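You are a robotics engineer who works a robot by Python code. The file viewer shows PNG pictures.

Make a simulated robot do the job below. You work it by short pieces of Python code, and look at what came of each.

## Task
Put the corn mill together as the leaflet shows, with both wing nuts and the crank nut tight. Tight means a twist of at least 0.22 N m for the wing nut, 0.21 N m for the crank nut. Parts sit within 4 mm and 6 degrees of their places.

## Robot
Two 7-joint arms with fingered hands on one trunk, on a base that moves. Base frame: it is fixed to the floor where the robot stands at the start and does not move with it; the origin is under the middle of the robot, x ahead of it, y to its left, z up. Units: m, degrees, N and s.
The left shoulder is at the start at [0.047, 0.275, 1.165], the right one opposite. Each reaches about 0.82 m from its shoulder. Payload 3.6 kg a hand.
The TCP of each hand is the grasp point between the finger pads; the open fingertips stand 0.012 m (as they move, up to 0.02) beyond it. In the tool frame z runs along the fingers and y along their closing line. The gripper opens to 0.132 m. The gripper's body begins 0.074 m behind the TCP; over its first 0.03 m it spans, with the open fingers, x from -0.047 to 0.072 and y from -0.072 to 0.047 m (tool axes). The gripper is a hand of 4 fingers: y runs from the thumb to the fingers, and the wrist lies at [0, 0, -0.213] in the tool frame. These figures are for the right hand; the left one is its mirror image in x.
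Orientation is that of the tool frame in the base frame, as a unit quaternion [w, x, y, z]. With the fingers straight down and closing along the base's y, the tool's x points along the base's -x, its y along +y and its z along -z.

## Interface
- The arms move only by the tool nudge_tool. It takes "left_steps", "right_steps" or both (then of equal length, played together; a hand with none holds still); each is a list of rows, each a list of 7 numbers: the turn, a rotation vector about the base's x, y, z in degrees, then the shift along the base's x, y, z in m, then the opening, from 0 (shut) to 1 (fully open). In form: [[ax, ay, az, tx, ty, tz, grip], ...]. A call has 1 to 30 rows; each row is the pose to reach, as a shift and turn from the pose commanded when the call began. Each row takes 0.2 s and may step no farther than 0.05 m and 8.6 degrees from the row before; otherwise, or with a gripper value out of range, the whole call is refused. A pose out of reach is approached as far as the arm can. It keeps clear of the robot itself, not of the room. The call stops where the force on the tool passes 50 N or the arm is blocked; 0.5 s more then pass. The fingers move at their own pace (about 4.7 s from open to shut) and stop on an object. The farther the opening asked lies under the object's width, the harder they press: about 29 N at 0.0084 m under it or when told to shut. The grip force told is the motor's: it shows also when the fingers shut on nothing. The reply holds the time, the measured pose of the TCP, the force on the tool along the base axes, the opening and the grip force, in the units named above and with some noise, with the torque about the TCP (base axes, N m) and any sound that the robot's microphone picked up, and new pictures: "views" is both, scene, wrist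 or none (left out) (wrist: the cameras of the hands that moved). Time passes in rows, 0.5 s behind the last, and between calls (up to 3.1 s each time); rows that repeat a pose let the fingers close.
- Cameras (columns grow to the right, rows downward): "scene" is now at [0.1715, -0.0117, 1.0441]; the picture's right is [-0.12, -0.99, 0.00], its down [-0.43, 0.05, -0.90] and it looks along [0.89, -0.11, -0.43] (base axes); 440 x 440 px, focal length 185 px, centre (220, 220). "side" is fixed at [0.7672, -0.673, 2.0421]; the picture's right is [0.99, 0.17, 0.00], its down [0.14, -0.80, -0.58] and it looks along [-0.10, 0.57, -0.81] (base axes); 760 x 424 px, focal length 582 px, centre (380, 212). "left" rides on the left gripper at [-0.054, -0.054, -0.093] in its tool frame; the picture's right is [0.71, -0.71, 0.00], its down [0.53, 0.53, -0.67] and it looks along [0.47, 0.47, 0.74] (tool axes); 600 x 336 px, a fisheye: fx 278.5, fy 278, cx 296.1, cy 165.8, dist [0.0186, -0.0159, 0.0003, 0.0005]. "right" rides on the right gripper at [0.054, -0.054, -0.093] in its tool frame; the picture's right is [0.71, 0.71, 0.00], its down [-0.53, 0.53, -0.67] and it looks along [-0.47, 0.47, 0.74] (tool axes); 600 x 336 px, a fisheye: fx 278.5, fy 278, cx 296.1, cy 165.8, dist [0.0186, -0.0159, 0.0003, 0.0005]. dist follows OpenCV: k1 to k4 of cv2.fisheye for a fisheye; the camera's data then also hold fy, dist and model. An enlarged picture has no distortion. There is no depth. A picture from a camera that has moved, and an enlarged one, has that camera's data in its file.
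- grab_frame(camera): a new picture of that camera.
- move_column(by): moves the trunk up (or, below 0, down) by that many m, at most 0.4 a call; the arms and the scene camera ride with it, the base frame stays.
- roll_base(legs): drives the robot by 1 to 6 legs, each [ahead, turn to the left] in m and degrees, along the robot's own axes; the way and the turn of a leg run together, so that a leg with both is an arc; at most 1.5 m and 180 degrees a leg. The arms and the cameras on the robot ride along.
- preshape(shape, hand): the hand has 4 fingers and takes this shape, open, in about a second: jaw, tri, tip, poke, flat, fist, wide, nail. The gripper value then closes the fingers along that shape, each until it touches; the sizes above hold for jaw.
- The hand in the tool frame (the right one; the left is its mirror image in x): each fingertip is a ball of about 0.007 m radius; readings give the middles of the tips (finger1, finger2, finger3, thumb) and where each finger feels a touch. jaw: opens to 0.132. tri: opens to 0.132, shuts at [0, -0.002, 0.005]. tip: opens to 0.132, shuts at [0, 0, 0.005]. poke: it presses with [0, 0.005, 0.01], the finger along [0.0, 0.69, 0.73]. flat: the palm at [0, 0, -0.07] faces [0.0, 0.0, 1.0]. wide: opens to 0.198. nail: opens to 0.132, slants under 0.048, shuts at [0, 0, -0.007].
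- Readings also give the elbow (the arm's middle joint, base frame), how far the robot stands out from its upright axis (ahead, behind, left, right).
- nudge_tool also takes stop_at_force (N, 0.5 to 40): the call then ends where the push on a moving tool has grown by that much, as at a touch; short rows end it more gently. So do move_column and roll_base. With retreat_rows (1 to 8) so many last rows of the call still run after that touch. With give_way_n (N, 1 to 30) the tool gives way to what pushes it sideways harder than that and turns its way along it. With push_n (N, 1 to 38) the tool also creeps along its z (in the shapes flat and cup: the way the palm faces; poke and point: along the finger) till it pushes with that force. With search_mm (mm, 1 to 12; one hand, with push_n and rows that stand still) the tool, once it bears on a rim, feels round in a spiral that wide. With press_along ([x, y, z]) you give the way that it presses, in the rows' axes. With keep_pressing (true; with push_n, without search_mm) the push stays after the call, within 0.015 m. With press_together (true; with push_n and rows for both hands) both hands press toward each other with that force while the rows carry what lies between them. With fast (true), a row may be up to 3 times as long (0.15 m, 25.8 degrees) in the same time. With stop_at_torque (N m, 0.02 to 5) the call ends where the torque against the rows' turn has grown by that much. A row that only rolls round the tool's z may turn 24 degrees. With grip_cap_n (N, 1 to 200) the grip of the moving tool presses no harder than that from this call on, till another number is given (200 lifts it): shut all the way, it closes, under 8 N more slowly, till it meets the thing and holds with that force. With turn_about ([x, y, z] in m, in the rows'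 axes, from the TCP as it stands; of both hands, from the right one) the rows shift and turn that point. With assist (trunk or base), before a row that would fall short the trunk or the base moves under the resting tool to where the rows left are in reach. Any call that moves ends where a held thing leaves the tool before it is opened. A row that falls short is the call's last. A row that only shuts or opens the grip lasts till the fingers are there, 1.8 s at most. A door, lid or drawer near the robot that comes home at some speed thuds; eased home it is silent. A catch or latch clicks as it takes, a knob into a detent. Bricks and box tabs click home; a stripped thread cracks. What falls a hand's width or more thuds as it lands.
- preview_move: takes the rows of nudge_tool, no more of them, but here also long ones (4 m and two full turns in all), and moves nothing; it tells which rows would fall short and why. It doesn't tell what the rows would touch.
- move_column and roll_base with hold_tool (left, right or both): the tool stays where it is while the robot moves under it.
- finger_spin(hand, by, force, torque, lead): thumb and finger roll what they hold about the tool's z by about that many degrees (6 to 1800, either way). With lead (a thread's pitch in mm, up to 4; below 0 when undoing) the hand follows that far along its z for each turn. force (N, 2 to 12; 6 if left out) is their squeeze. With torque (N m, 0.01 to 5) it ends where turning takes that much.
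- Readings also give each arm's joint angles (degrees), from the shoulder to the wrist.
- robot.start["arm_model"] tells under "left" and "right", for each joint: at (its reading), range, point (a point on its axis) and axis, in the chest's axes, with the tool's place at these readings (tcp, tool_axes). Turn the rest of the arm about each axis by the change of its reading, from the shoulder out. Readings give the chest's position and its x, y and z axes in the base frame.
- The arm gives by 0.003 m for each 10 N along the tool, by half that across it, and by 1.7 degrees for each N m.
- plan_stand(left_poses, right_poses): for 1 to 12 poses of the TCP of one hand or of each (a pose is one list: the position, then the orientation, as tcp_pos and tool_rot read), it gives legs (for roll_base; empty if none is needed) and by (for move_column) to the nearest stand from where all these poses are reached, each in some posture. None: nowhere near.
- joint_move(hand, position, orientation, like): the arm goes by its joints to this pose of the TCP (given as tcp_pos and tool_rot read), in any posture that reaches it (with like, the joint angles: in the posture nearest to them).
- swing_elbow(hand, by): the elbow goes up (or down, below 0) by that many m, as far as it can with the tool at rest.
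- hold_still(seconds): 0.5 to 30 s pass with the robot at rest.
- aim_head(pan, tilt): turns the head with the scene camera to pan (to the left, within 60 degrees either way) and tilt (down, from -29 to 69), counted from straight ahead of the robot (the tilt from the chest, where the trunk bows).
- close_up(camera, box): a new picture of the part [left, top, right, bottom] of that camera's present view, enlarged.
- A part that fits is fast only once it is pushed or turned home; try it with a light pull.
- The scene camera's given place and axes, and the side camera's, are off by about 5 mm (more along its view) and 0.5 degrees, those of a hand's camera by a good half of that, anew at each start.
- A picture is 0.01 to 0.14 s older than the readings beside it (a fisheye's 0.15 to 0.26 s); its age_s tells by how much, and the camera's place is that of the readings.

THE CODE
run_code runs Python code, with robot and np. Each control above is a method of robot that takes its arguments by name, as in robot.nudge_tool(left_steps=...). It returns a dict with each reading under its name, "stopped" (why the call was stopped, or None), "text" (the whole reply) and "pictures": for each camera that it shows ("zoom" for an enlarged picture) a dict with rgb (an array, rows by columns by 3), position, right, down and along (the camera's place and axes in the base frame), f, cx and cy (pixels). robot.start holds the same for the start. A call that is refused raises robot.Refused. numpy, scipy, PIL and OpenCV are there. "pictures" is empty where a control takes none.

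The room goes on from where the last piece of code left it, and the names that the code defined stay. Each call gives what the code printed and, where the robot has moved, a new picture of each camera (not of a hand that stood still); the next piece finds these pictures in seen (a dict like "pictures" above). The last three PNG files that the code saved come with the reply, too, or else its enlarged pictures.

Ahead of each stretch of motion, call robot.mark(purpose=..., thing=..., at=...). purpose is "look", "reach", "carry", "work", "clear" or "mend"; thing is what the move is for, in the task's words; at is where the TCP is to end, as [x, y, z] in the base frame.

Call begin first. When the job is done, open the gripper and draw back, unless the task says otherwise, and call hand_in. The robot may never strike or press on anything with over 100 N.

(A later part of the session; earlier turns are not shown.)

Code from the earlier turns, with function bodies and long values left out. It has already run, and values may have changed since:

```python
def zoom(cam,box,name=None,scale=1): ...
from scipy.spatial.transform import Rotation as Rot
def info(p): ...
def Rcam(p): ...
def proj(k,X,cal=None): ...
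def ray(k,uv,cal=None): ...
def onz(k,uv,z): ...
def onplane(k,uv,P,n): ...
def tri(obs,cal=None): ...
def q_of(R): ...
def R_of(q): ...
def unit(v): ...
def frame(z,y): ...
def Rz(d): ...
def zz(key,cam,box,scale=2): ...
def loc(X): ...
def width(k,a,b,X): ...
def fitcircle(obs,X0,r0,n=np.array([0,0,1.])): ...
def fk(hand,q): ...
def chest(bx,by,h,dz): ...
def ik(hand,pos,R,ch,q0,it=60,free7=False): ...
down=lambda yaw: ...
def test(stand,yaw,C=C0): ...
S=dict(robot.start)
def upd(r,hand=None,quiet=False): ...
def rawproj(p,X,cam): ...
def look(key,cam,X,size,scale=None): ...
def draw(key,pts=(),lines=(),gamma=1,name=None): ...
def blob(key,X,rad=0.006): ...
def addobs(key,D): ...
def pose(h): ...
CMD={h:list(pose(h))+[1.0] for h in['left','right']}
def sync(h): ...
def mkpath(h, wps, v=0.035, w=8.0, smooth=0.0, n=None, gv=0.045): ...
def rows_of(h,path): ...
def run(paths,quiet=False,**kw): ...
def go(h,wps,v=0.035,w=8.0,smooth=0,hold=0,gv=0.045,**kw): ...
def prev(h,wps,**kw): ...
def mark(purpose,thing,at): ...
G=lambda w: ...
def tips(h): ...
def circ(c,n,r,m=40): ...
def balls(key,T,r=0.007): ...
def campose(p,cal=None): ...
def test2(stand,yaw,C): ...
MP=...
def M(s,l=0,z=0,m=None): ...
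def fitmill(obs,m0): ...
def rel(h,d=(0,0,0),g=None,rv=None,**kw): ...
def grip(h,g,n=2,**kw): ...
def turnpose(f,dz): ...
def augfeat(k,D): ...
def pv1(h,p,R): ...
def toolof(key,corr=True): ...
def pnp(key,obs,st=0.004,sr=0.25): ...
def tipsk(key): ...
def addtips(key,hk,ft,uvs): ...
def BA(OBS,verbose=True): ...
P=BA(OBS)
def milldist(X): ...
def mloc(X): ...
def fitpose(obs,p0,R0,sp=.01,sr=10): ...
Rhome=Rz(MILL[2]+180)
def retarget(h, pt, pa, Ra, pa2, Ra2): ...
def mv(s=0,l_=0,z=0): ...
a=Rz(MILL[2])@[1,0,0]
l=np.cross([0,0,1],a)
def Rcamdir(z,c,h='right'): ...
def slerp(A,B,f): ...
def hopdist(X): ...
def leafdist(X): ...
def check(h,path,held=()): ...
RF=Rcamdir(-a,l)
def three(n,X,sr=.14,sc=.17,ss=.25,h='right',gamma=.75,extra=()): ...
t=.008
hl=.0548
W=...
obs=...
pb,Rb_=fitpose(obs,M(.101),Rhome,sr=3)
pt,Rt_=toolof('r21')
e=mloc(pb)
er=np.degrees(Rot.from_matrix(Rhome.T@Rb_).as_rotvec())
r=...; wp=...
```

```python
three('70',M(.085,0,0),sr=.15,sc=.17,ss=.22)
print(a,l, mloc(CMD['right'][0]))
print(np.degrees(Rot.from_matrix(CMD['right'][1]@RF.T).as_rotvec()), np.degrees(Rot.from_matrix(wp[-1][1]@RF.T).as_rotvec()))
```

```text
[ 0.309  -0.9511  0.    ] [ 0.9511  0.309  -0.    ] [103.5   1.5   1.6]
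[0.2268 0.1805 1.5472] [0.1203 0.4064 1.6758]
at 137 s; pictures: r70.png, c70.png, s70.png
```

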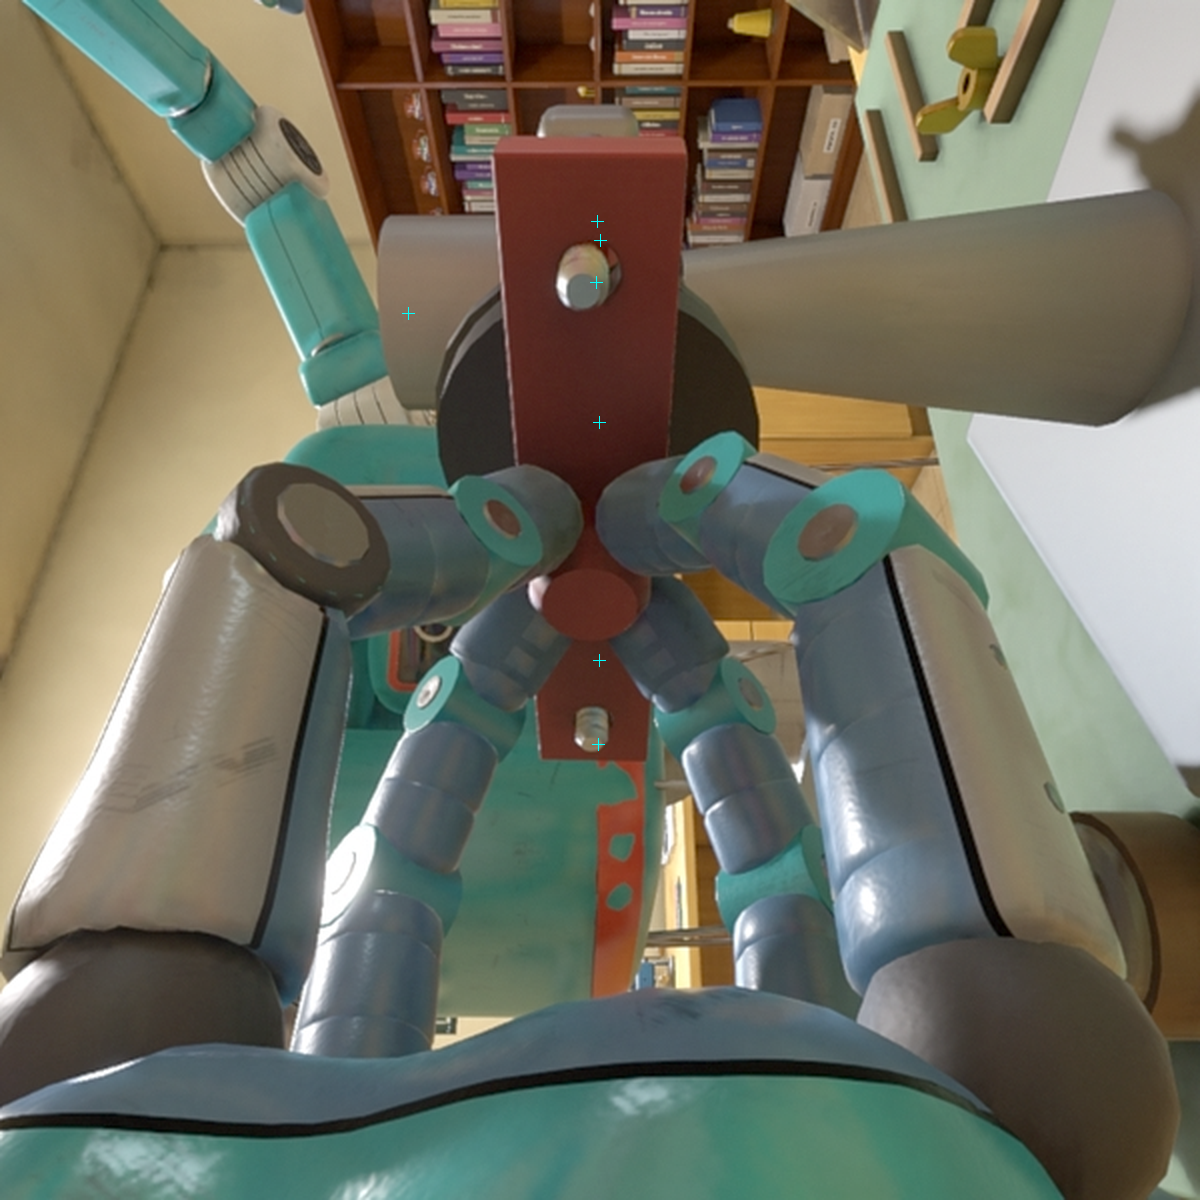

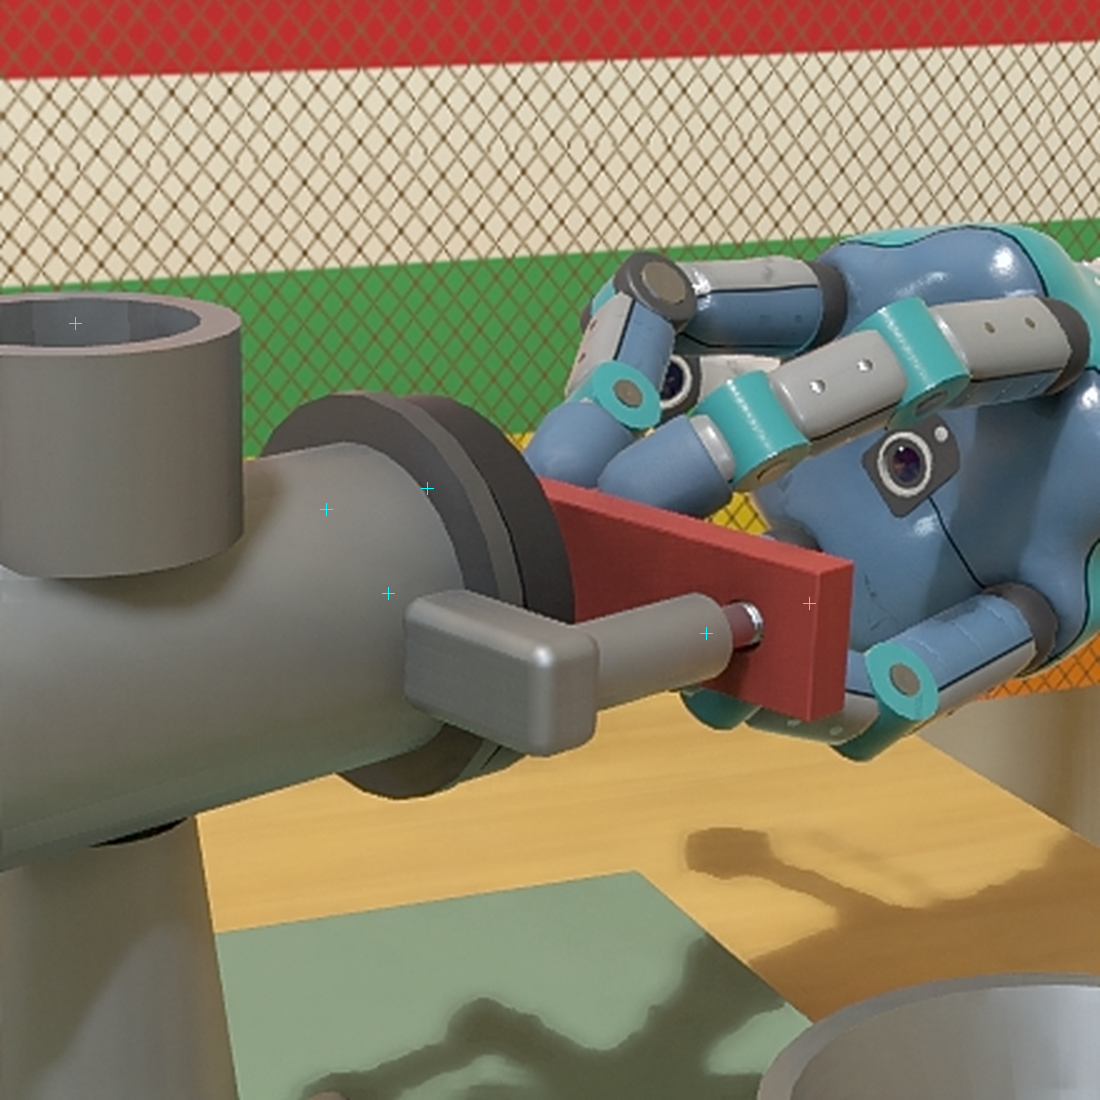

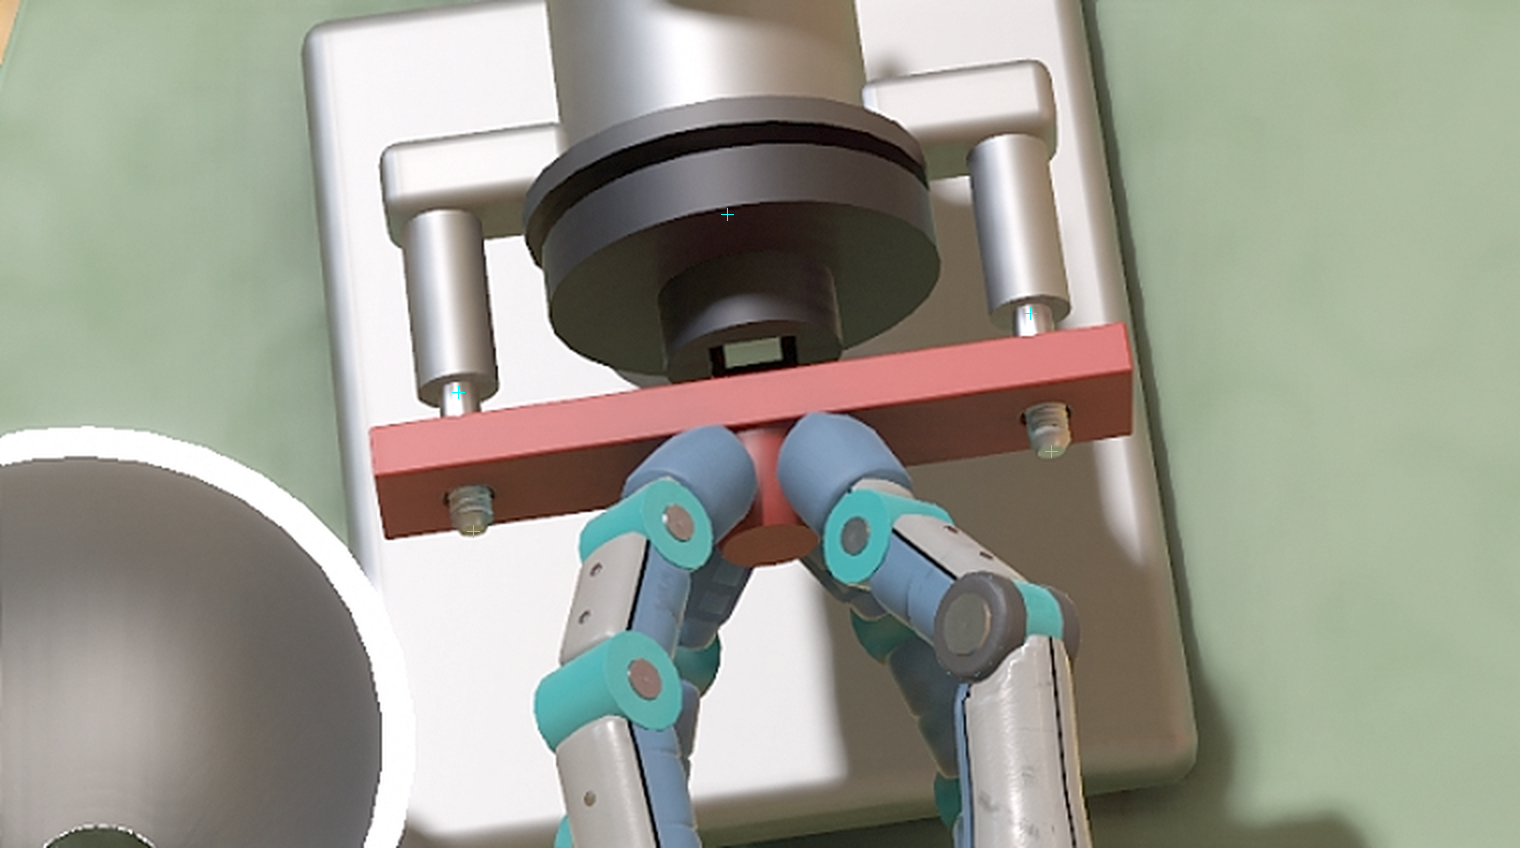

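```python
p,R,g=CMD['right']
mark('work','red bar',p-a*.007)
R1=Rot.from_rotvec(np.radians(.4)*a).as_matrix()@R
p1=p+mv(.8,0,.5)
path=[(p1,R1,0.)]+[(p1-a*d/1000,R1,0.) for d in (1.5,3.5,5.5,7,8.2,9.2,10.2,11.2)]
r=run({'right':path},stop_at_force=5)
print(mloc(CMD['right'][0]))
three('71',M(.085,0,0),sr=.15,sc=.17,ss=.22)
```

```text
right joints allow a turn about the tool's z of: [270.0, -140.0] | stopped in row 9 (right hand): the force on the tool changed by as much as was asked; the commanded pose now lies on the row's line, as far along as the tool got
right pos [0.6386, -0.2033, 0.9525] rot [-0.602, 0.686, -0.157, -0.377] F [0.4, -1.4, -1.9] T [-0.03, 0.02, -0.09] w 0.0117 gf 29.2 q [39.6, 65.4, -52.9, 75.8, -9.9, 82.6, -63.6] elbow [0.4522, -0.4999, 1.0533] {'right_touch': [[0.0078, 0.0009, 0.0054], [-0.0008, 0.0101, 0.0055], [-0.0097, 0.0006, 0.0049], [0.0006, -0.0089, 0.0062]], "right joints allow a turn about the tool's z of": [270.0, -140.0]}
STOPPED: stopped in row 9 (right hand): the force on the tool changed by as much as was asked; the commanded pose now lies on the row's line, as far along as the tool got
[95.7  2.4  2.4]
at 140 s; pictures: scene, right, side, r71.png, c71.png, s71.png
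```

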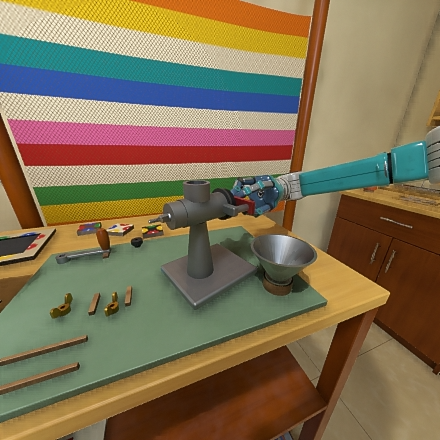

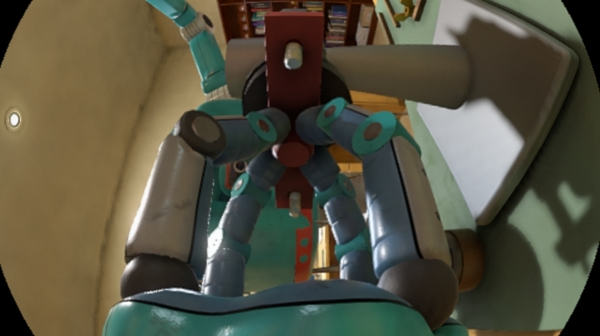

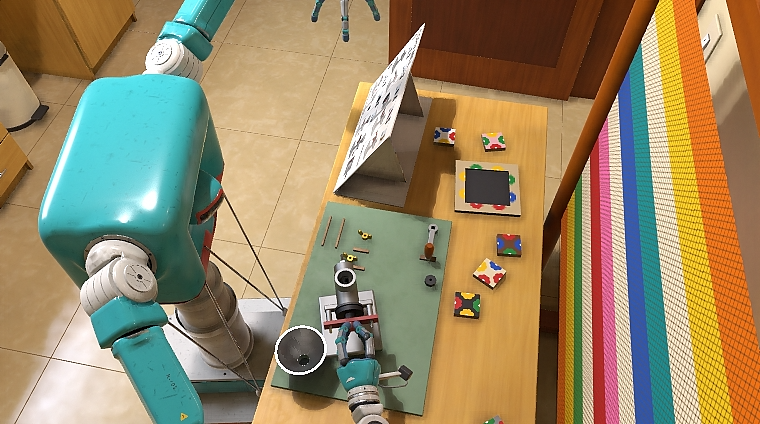

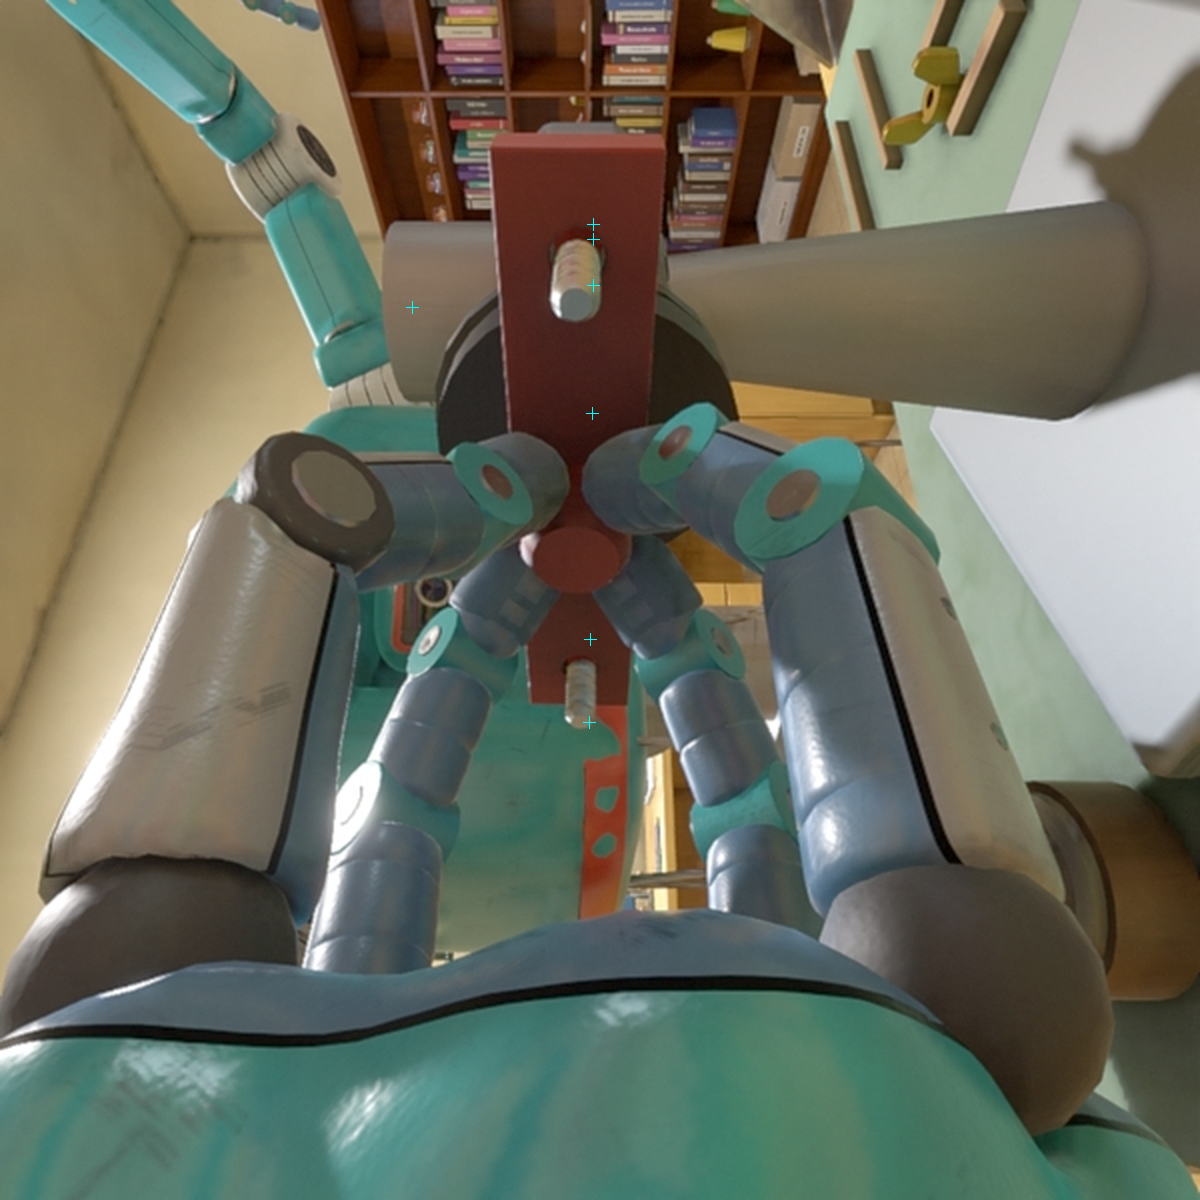

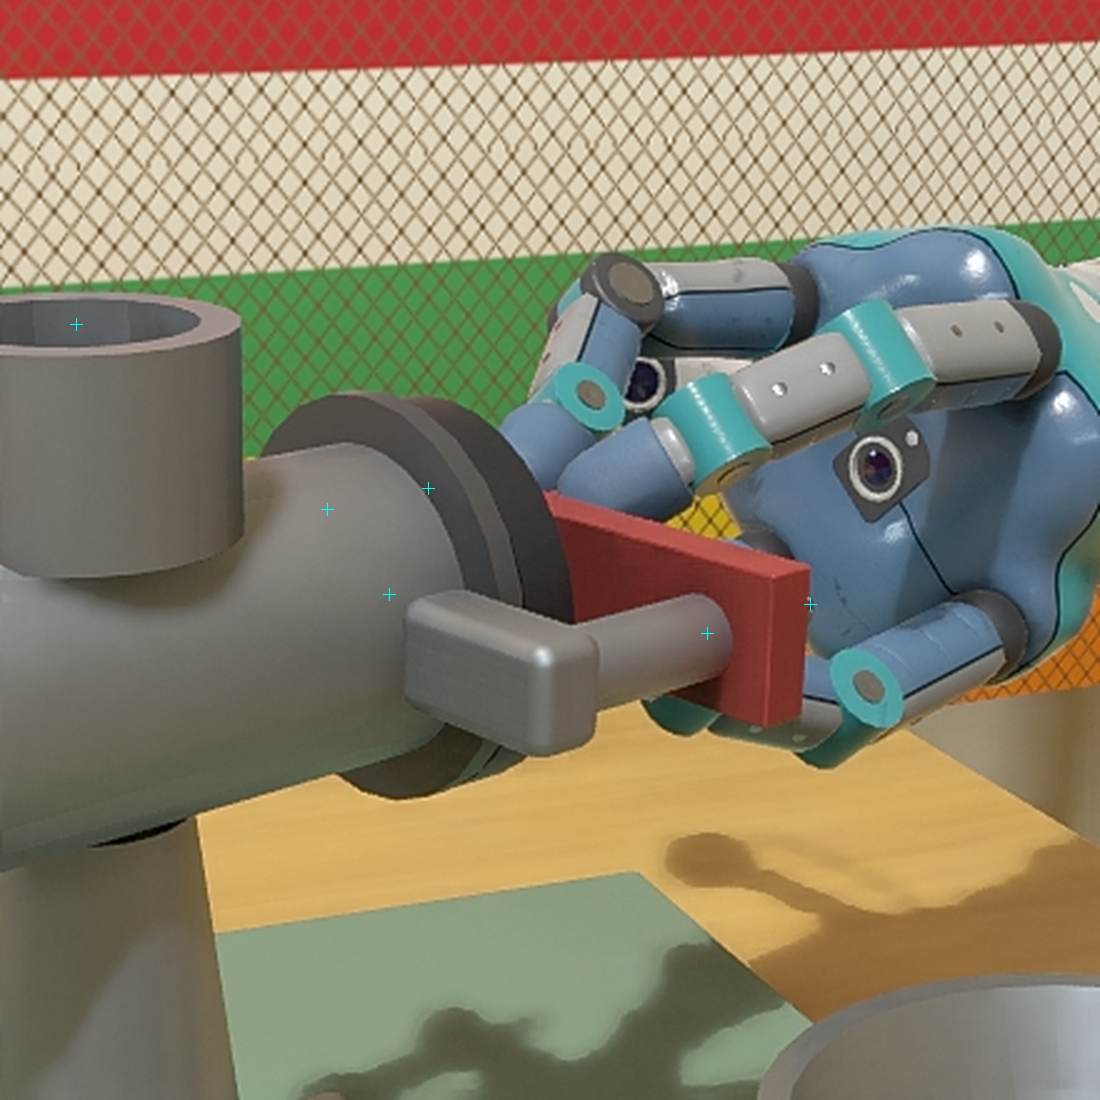

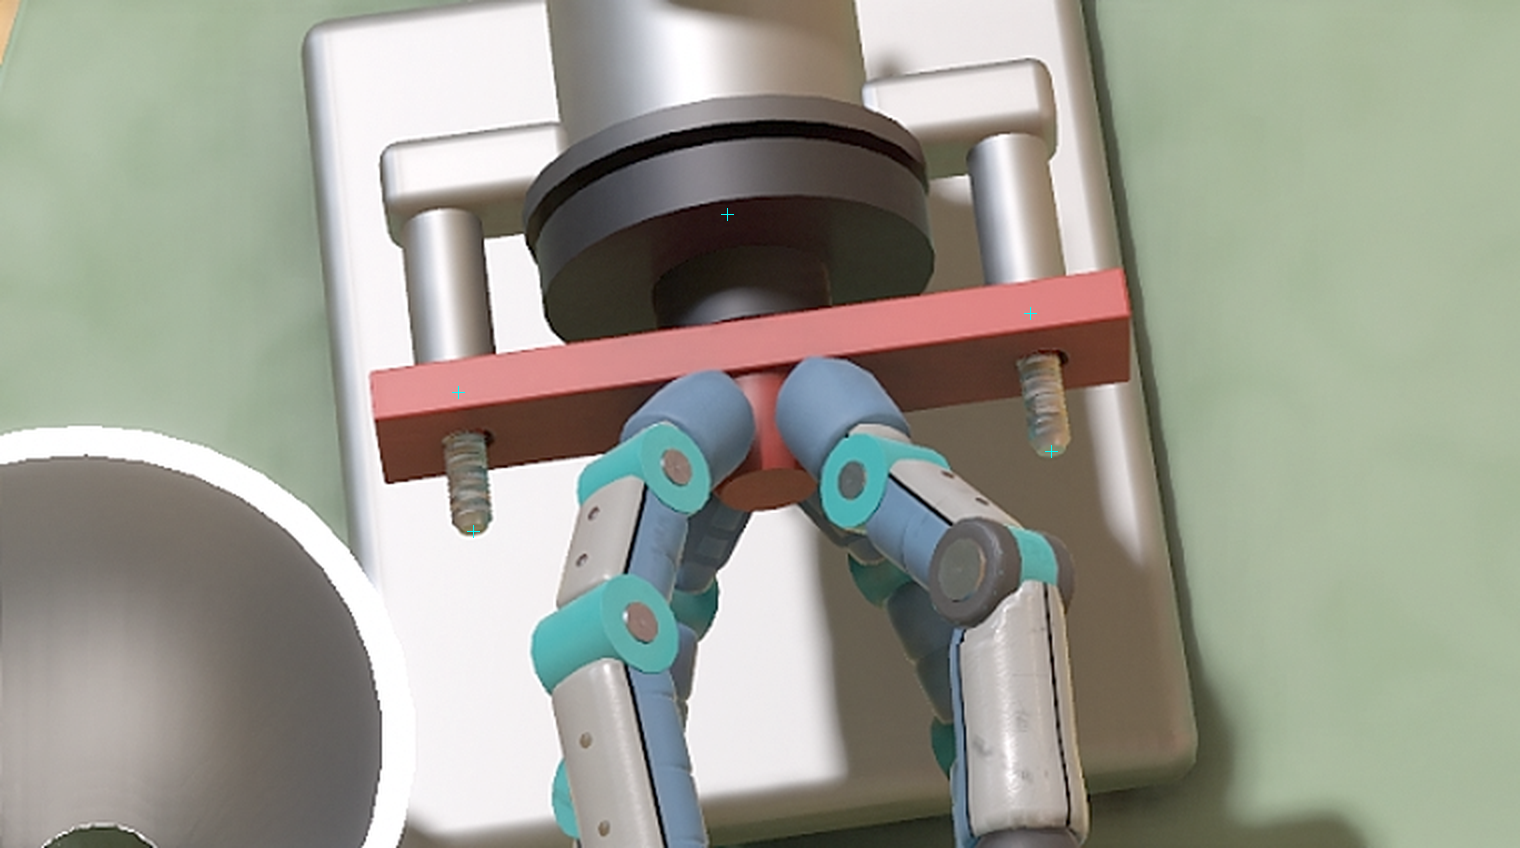

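```python
zz('r72',"right",[268,30,318,80],2)
look('s72','side',(np.array(P['w1'])+np.array(P['w2']))/2,.30)
look('c72','scene',(np.array(P['w1'])+np.array(P['w2']))/2,.17)
for k in('r72','s72','c72'): draw(k,[P['w1'],P['w2']],gamma=.75)
```

```text
at 140 s; pictures: r72.png, s72.png, c72.png
```

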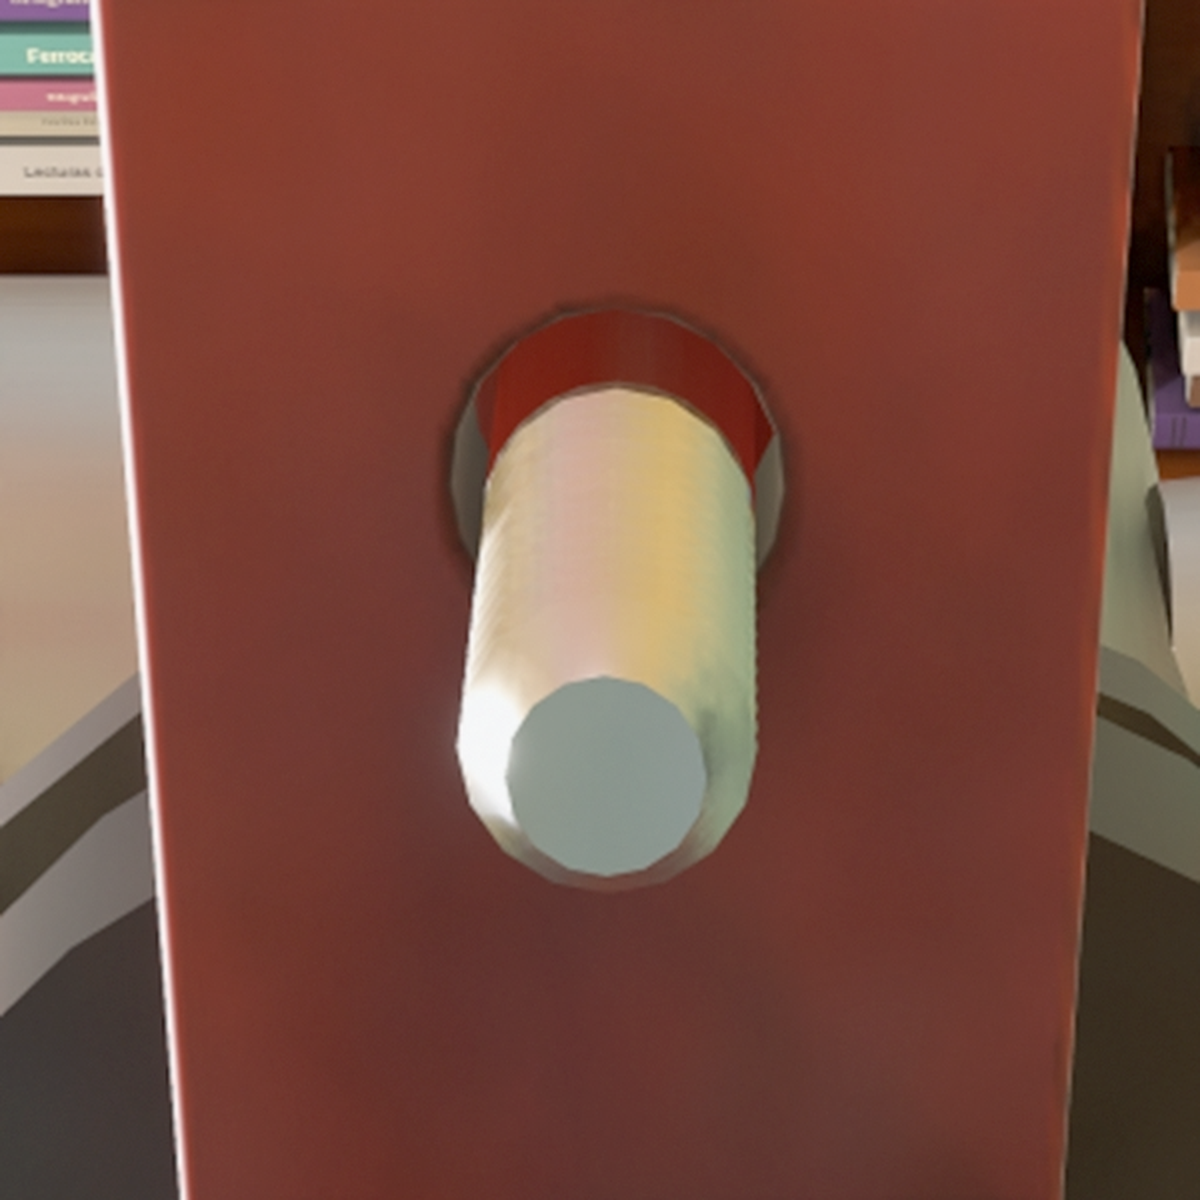

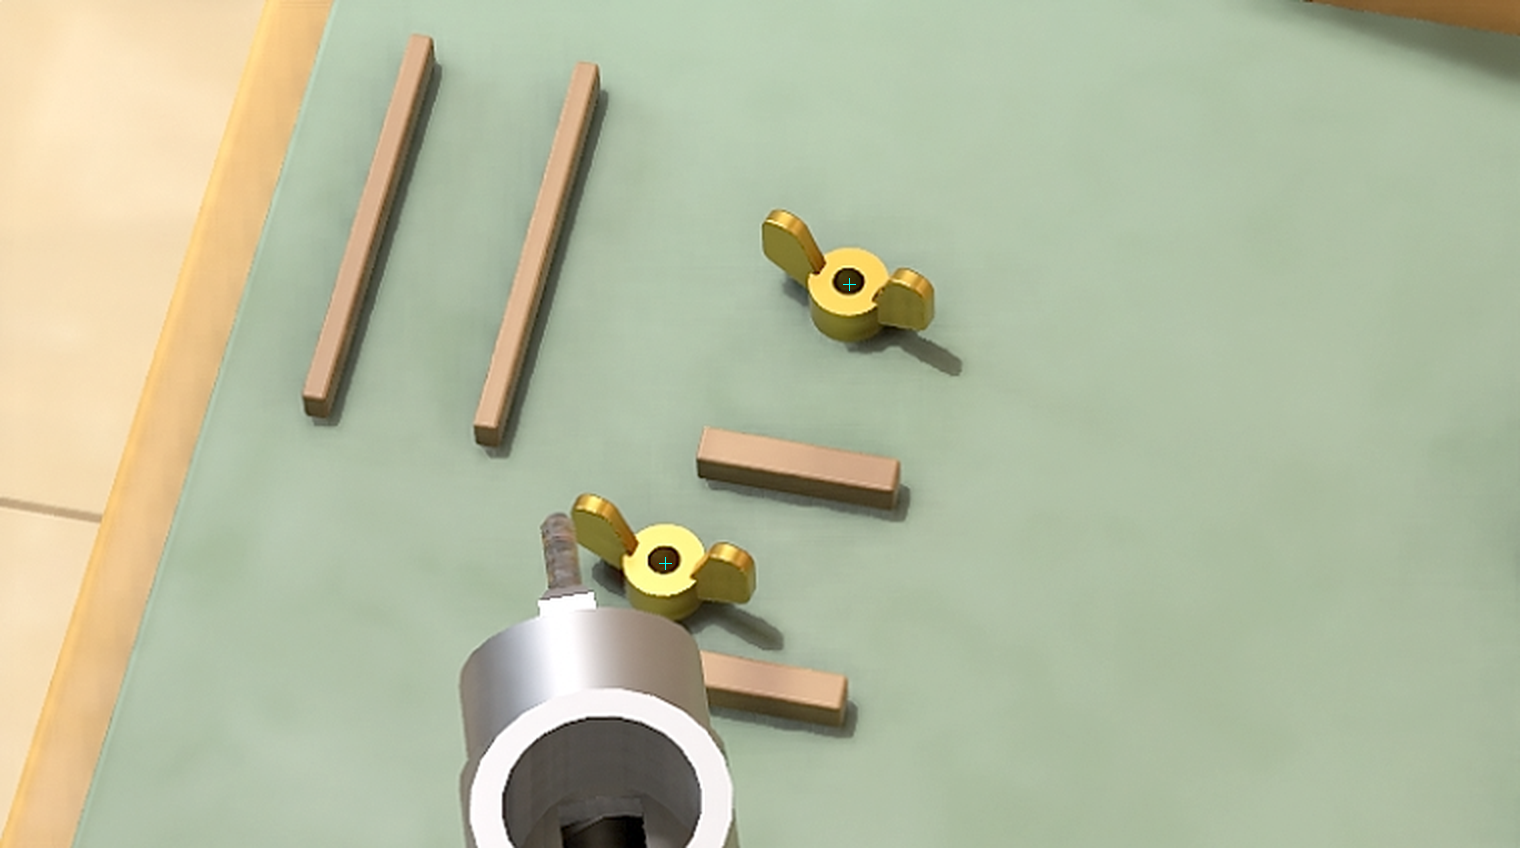

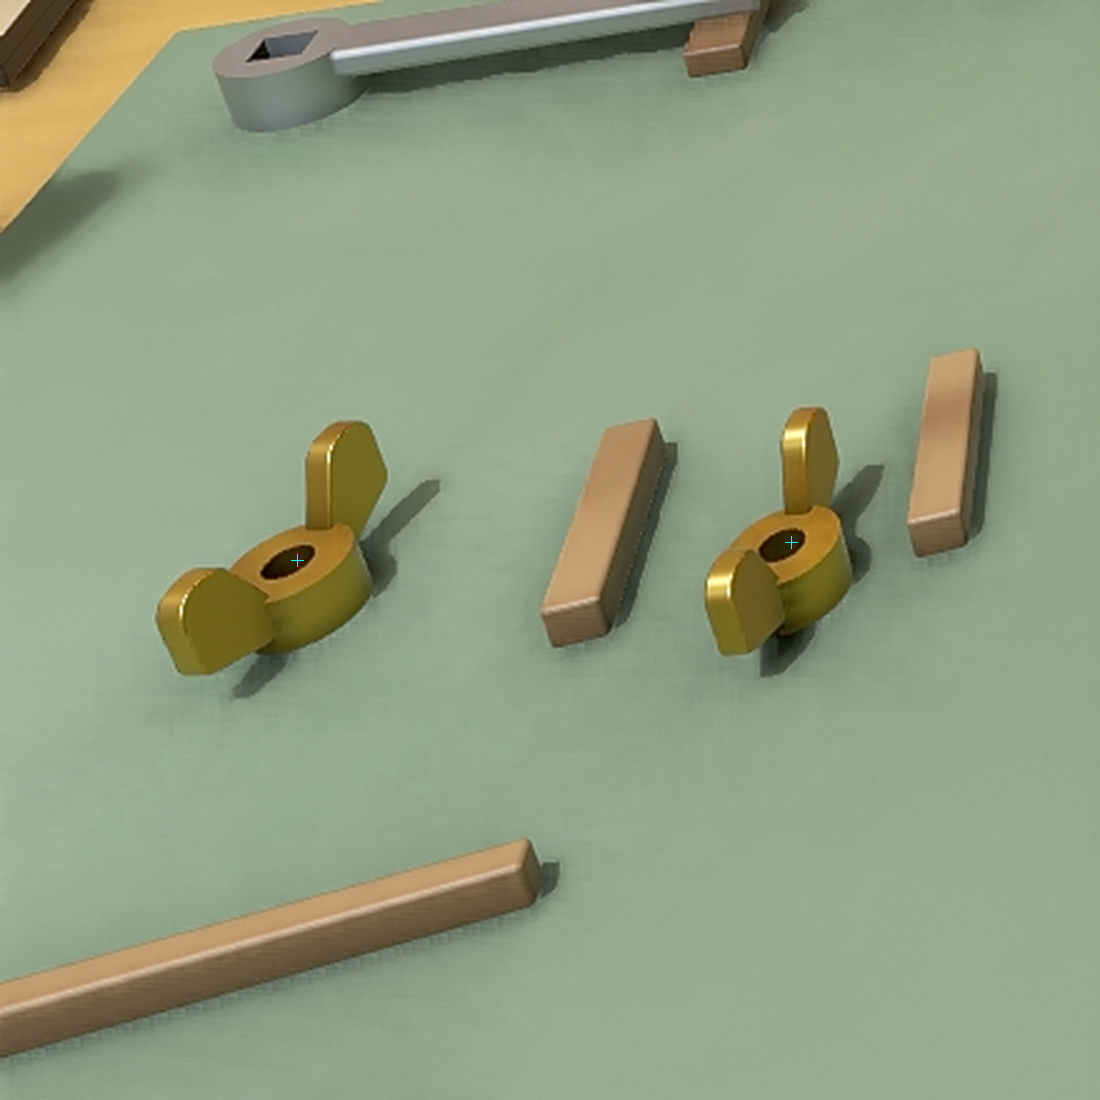

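```python
print(MP)
p,R,g=CMD['right']
for yaw in (117,207,297):
    Rw=down(yaw); w1=np.array(P['w1'])
    wp=[(p+mv(28,0,0),R,None),(M(.14,.015,.05),slerp(R,Rw,.08),None),((.70,-.14,1.05),slerp(R,Rw,.5),None),((.68,.05,.97),slerp(R,Rw,.92),None),(w1+[0,0,.06],Rw,None),(w1+[0,0,.04],Rw,None)]
    path=mkpath('right',wp,v=.035,w=8,smooth=2); check('right',path+[(w1+[0,0,.003],Rw,0)])
    w2=np.array(P['w2']); check('right',path[:-4]+[(w2+[0,0,.05],down(yaw+6),0),(w2+[0,0,.003],down(yaw+6),0)])
```

```text
{'neck': (0, 0, 0.0455), 'studL': (0.0963, 0.042, 0), 'studR': (0.0963, -0.042, 0), 'back': (-0.0515, 0, 0), 'postL': (0.0743, 0.042, 0), 'postR': (0.0743, -0.042, 0), 'bore': (0.052, 0, 0)}
19 rows {('hand', 'mill'): (0.022, 0), ('hand', 'mat'): (0.009, 18)} q end [  95.   11. -101.   68.  -77.   64.   56.] J7 [-62.  57.]
16 rows {('hand', 'mill'): (0.022, 0), ('hand', 'mat'): (0.009, 15)} q end [  96.   24. -104.   90.  -83.   60.   60.] J7 [-62.  60.]
19 rows {('hand', 'mill'): (0.022, 0), ('hand', 'mat'): (0.009, 18)} q end [ 88.  12. -90.  68. -88.  72. -33.] J7 [-63. -32.]
16 rows {('hand', 'mill'): (0.022, 0), ('hand', 'mat'): (0.009, 15), ('arm', 'mill'): (0.034, 15)} q end [ 86.  26. -92.  90. -93.  71. -30.] J7 [-63. -30.]
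24 rows {('hand', 'mill'): (0.022, 0), ('hand', 'mat'): (0.009, 23)} q end [ 115.    0. -135.   67.  -30.   44. -142.] J7 [-151.  -63.]
21 rows {('hand', 'mill'): (0.022, 0), ('hand', 'mat'): (0.009, 20)} q end [ 120.    8. -138.   89.  -35.   31. -144.] J7 [-151.  -63.]
at 140 s; pictures: none, as the robot has not moved
```

```python
p,R,g=CMD['right']; w1=np.array(P['w1']); Rw=down(207)
mark('clear','red bar',p+mv(28,0,0))
CMD['right'][0]=p
r=grip('right',G(.036),1)
mark('reach','wing nut',w1+[0,0,.003])
wp=[(p+mv(12,0,0),R,None),(p+mv(30,0,0),R,None),(M(.14,.015,.05),slerp(R,Rw,.08),None),((.70,-.14,1.05),slerp(R,Rw,.5),None),((.68,.05,.97),slerp(R,Rw,.92),G(.028)),(w1+[0,0,.06],Rw,None),(w1+[0,0,.036],Rw,None)]
path=[(p+mv(6,0,0),R,G(.036))]+mkpath('right',wp,v=.033,w=8,smooth=2)
r=run({'right':path})
look('r73','right',w1,.10); look('c73','scene',w1+[0,0,.01],.14); look('s73','side',M(.085,0,0),.22)
draw('r73',[w1],[circ(w1,[0,0,1],.008)]+balls('r73',tipsk('r73')),gamma=.75); draw('c73',[w1],balls('c73',tipsk('r73')),gamma=.75); draw('s73',[M(*v) for v in MP.values()],gamma=.75)
print(S['right_fingertips'])
```

```text
right joints allow a turn about the tool's z of: [270.0, -140.0]
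right pos [0.6374, -0.2023, 0.9518] rot [-0.601, 0.686, -0.157, -0.379] F [0.9, 0.1, 0.0] T [0.02, 0.03, 0.03] w 0.0385 gf 0.2 q [39.7, 65.3, -53.0, 75.6, -9.9, 82.8, -63.7] elbow [0.4538, -0.5029, 1.0506] {'right_mean force': [0.44, -1.28, -0.63], "right joints allow a turn about the tool's z of": [270.0, -140.0]}
tips [[0.0269, 0.0005, 0.005], [-0.0001, 0.0248, 0.0059], [-0.0249, -0.0001, 0.0052], [0.0003, -0.0248, 0.005]]
right joints allow a turn about the tool's z of: [200.0, -140.0]
right pos [0.6043, 0.107, 0.8548] rot [0.004, 0.973, 0.232, -0.002] F [1.3, -0.7, 0.2] T [0.01, 0.01, 0.03] w 0.0284 gf 0.0 q [90.5, 13.4, -87.3, 70.0, -87.3, 76.1, -31.9] elbow [0.5504, -0.1672, 1.1419] {"right joints allow a turn about the tool's z of": [200.0, -140.0]}
[[0.0216, 0.0002, 0.0043], [0.0006, 0.0215, 0.0055], [-0.0203, 0.0005, 0.0052], [0.0005, -0.0215, 0.0048]]
at 146 s; pictures: scene, right, side, r73.png, c73.png, s73.png
```

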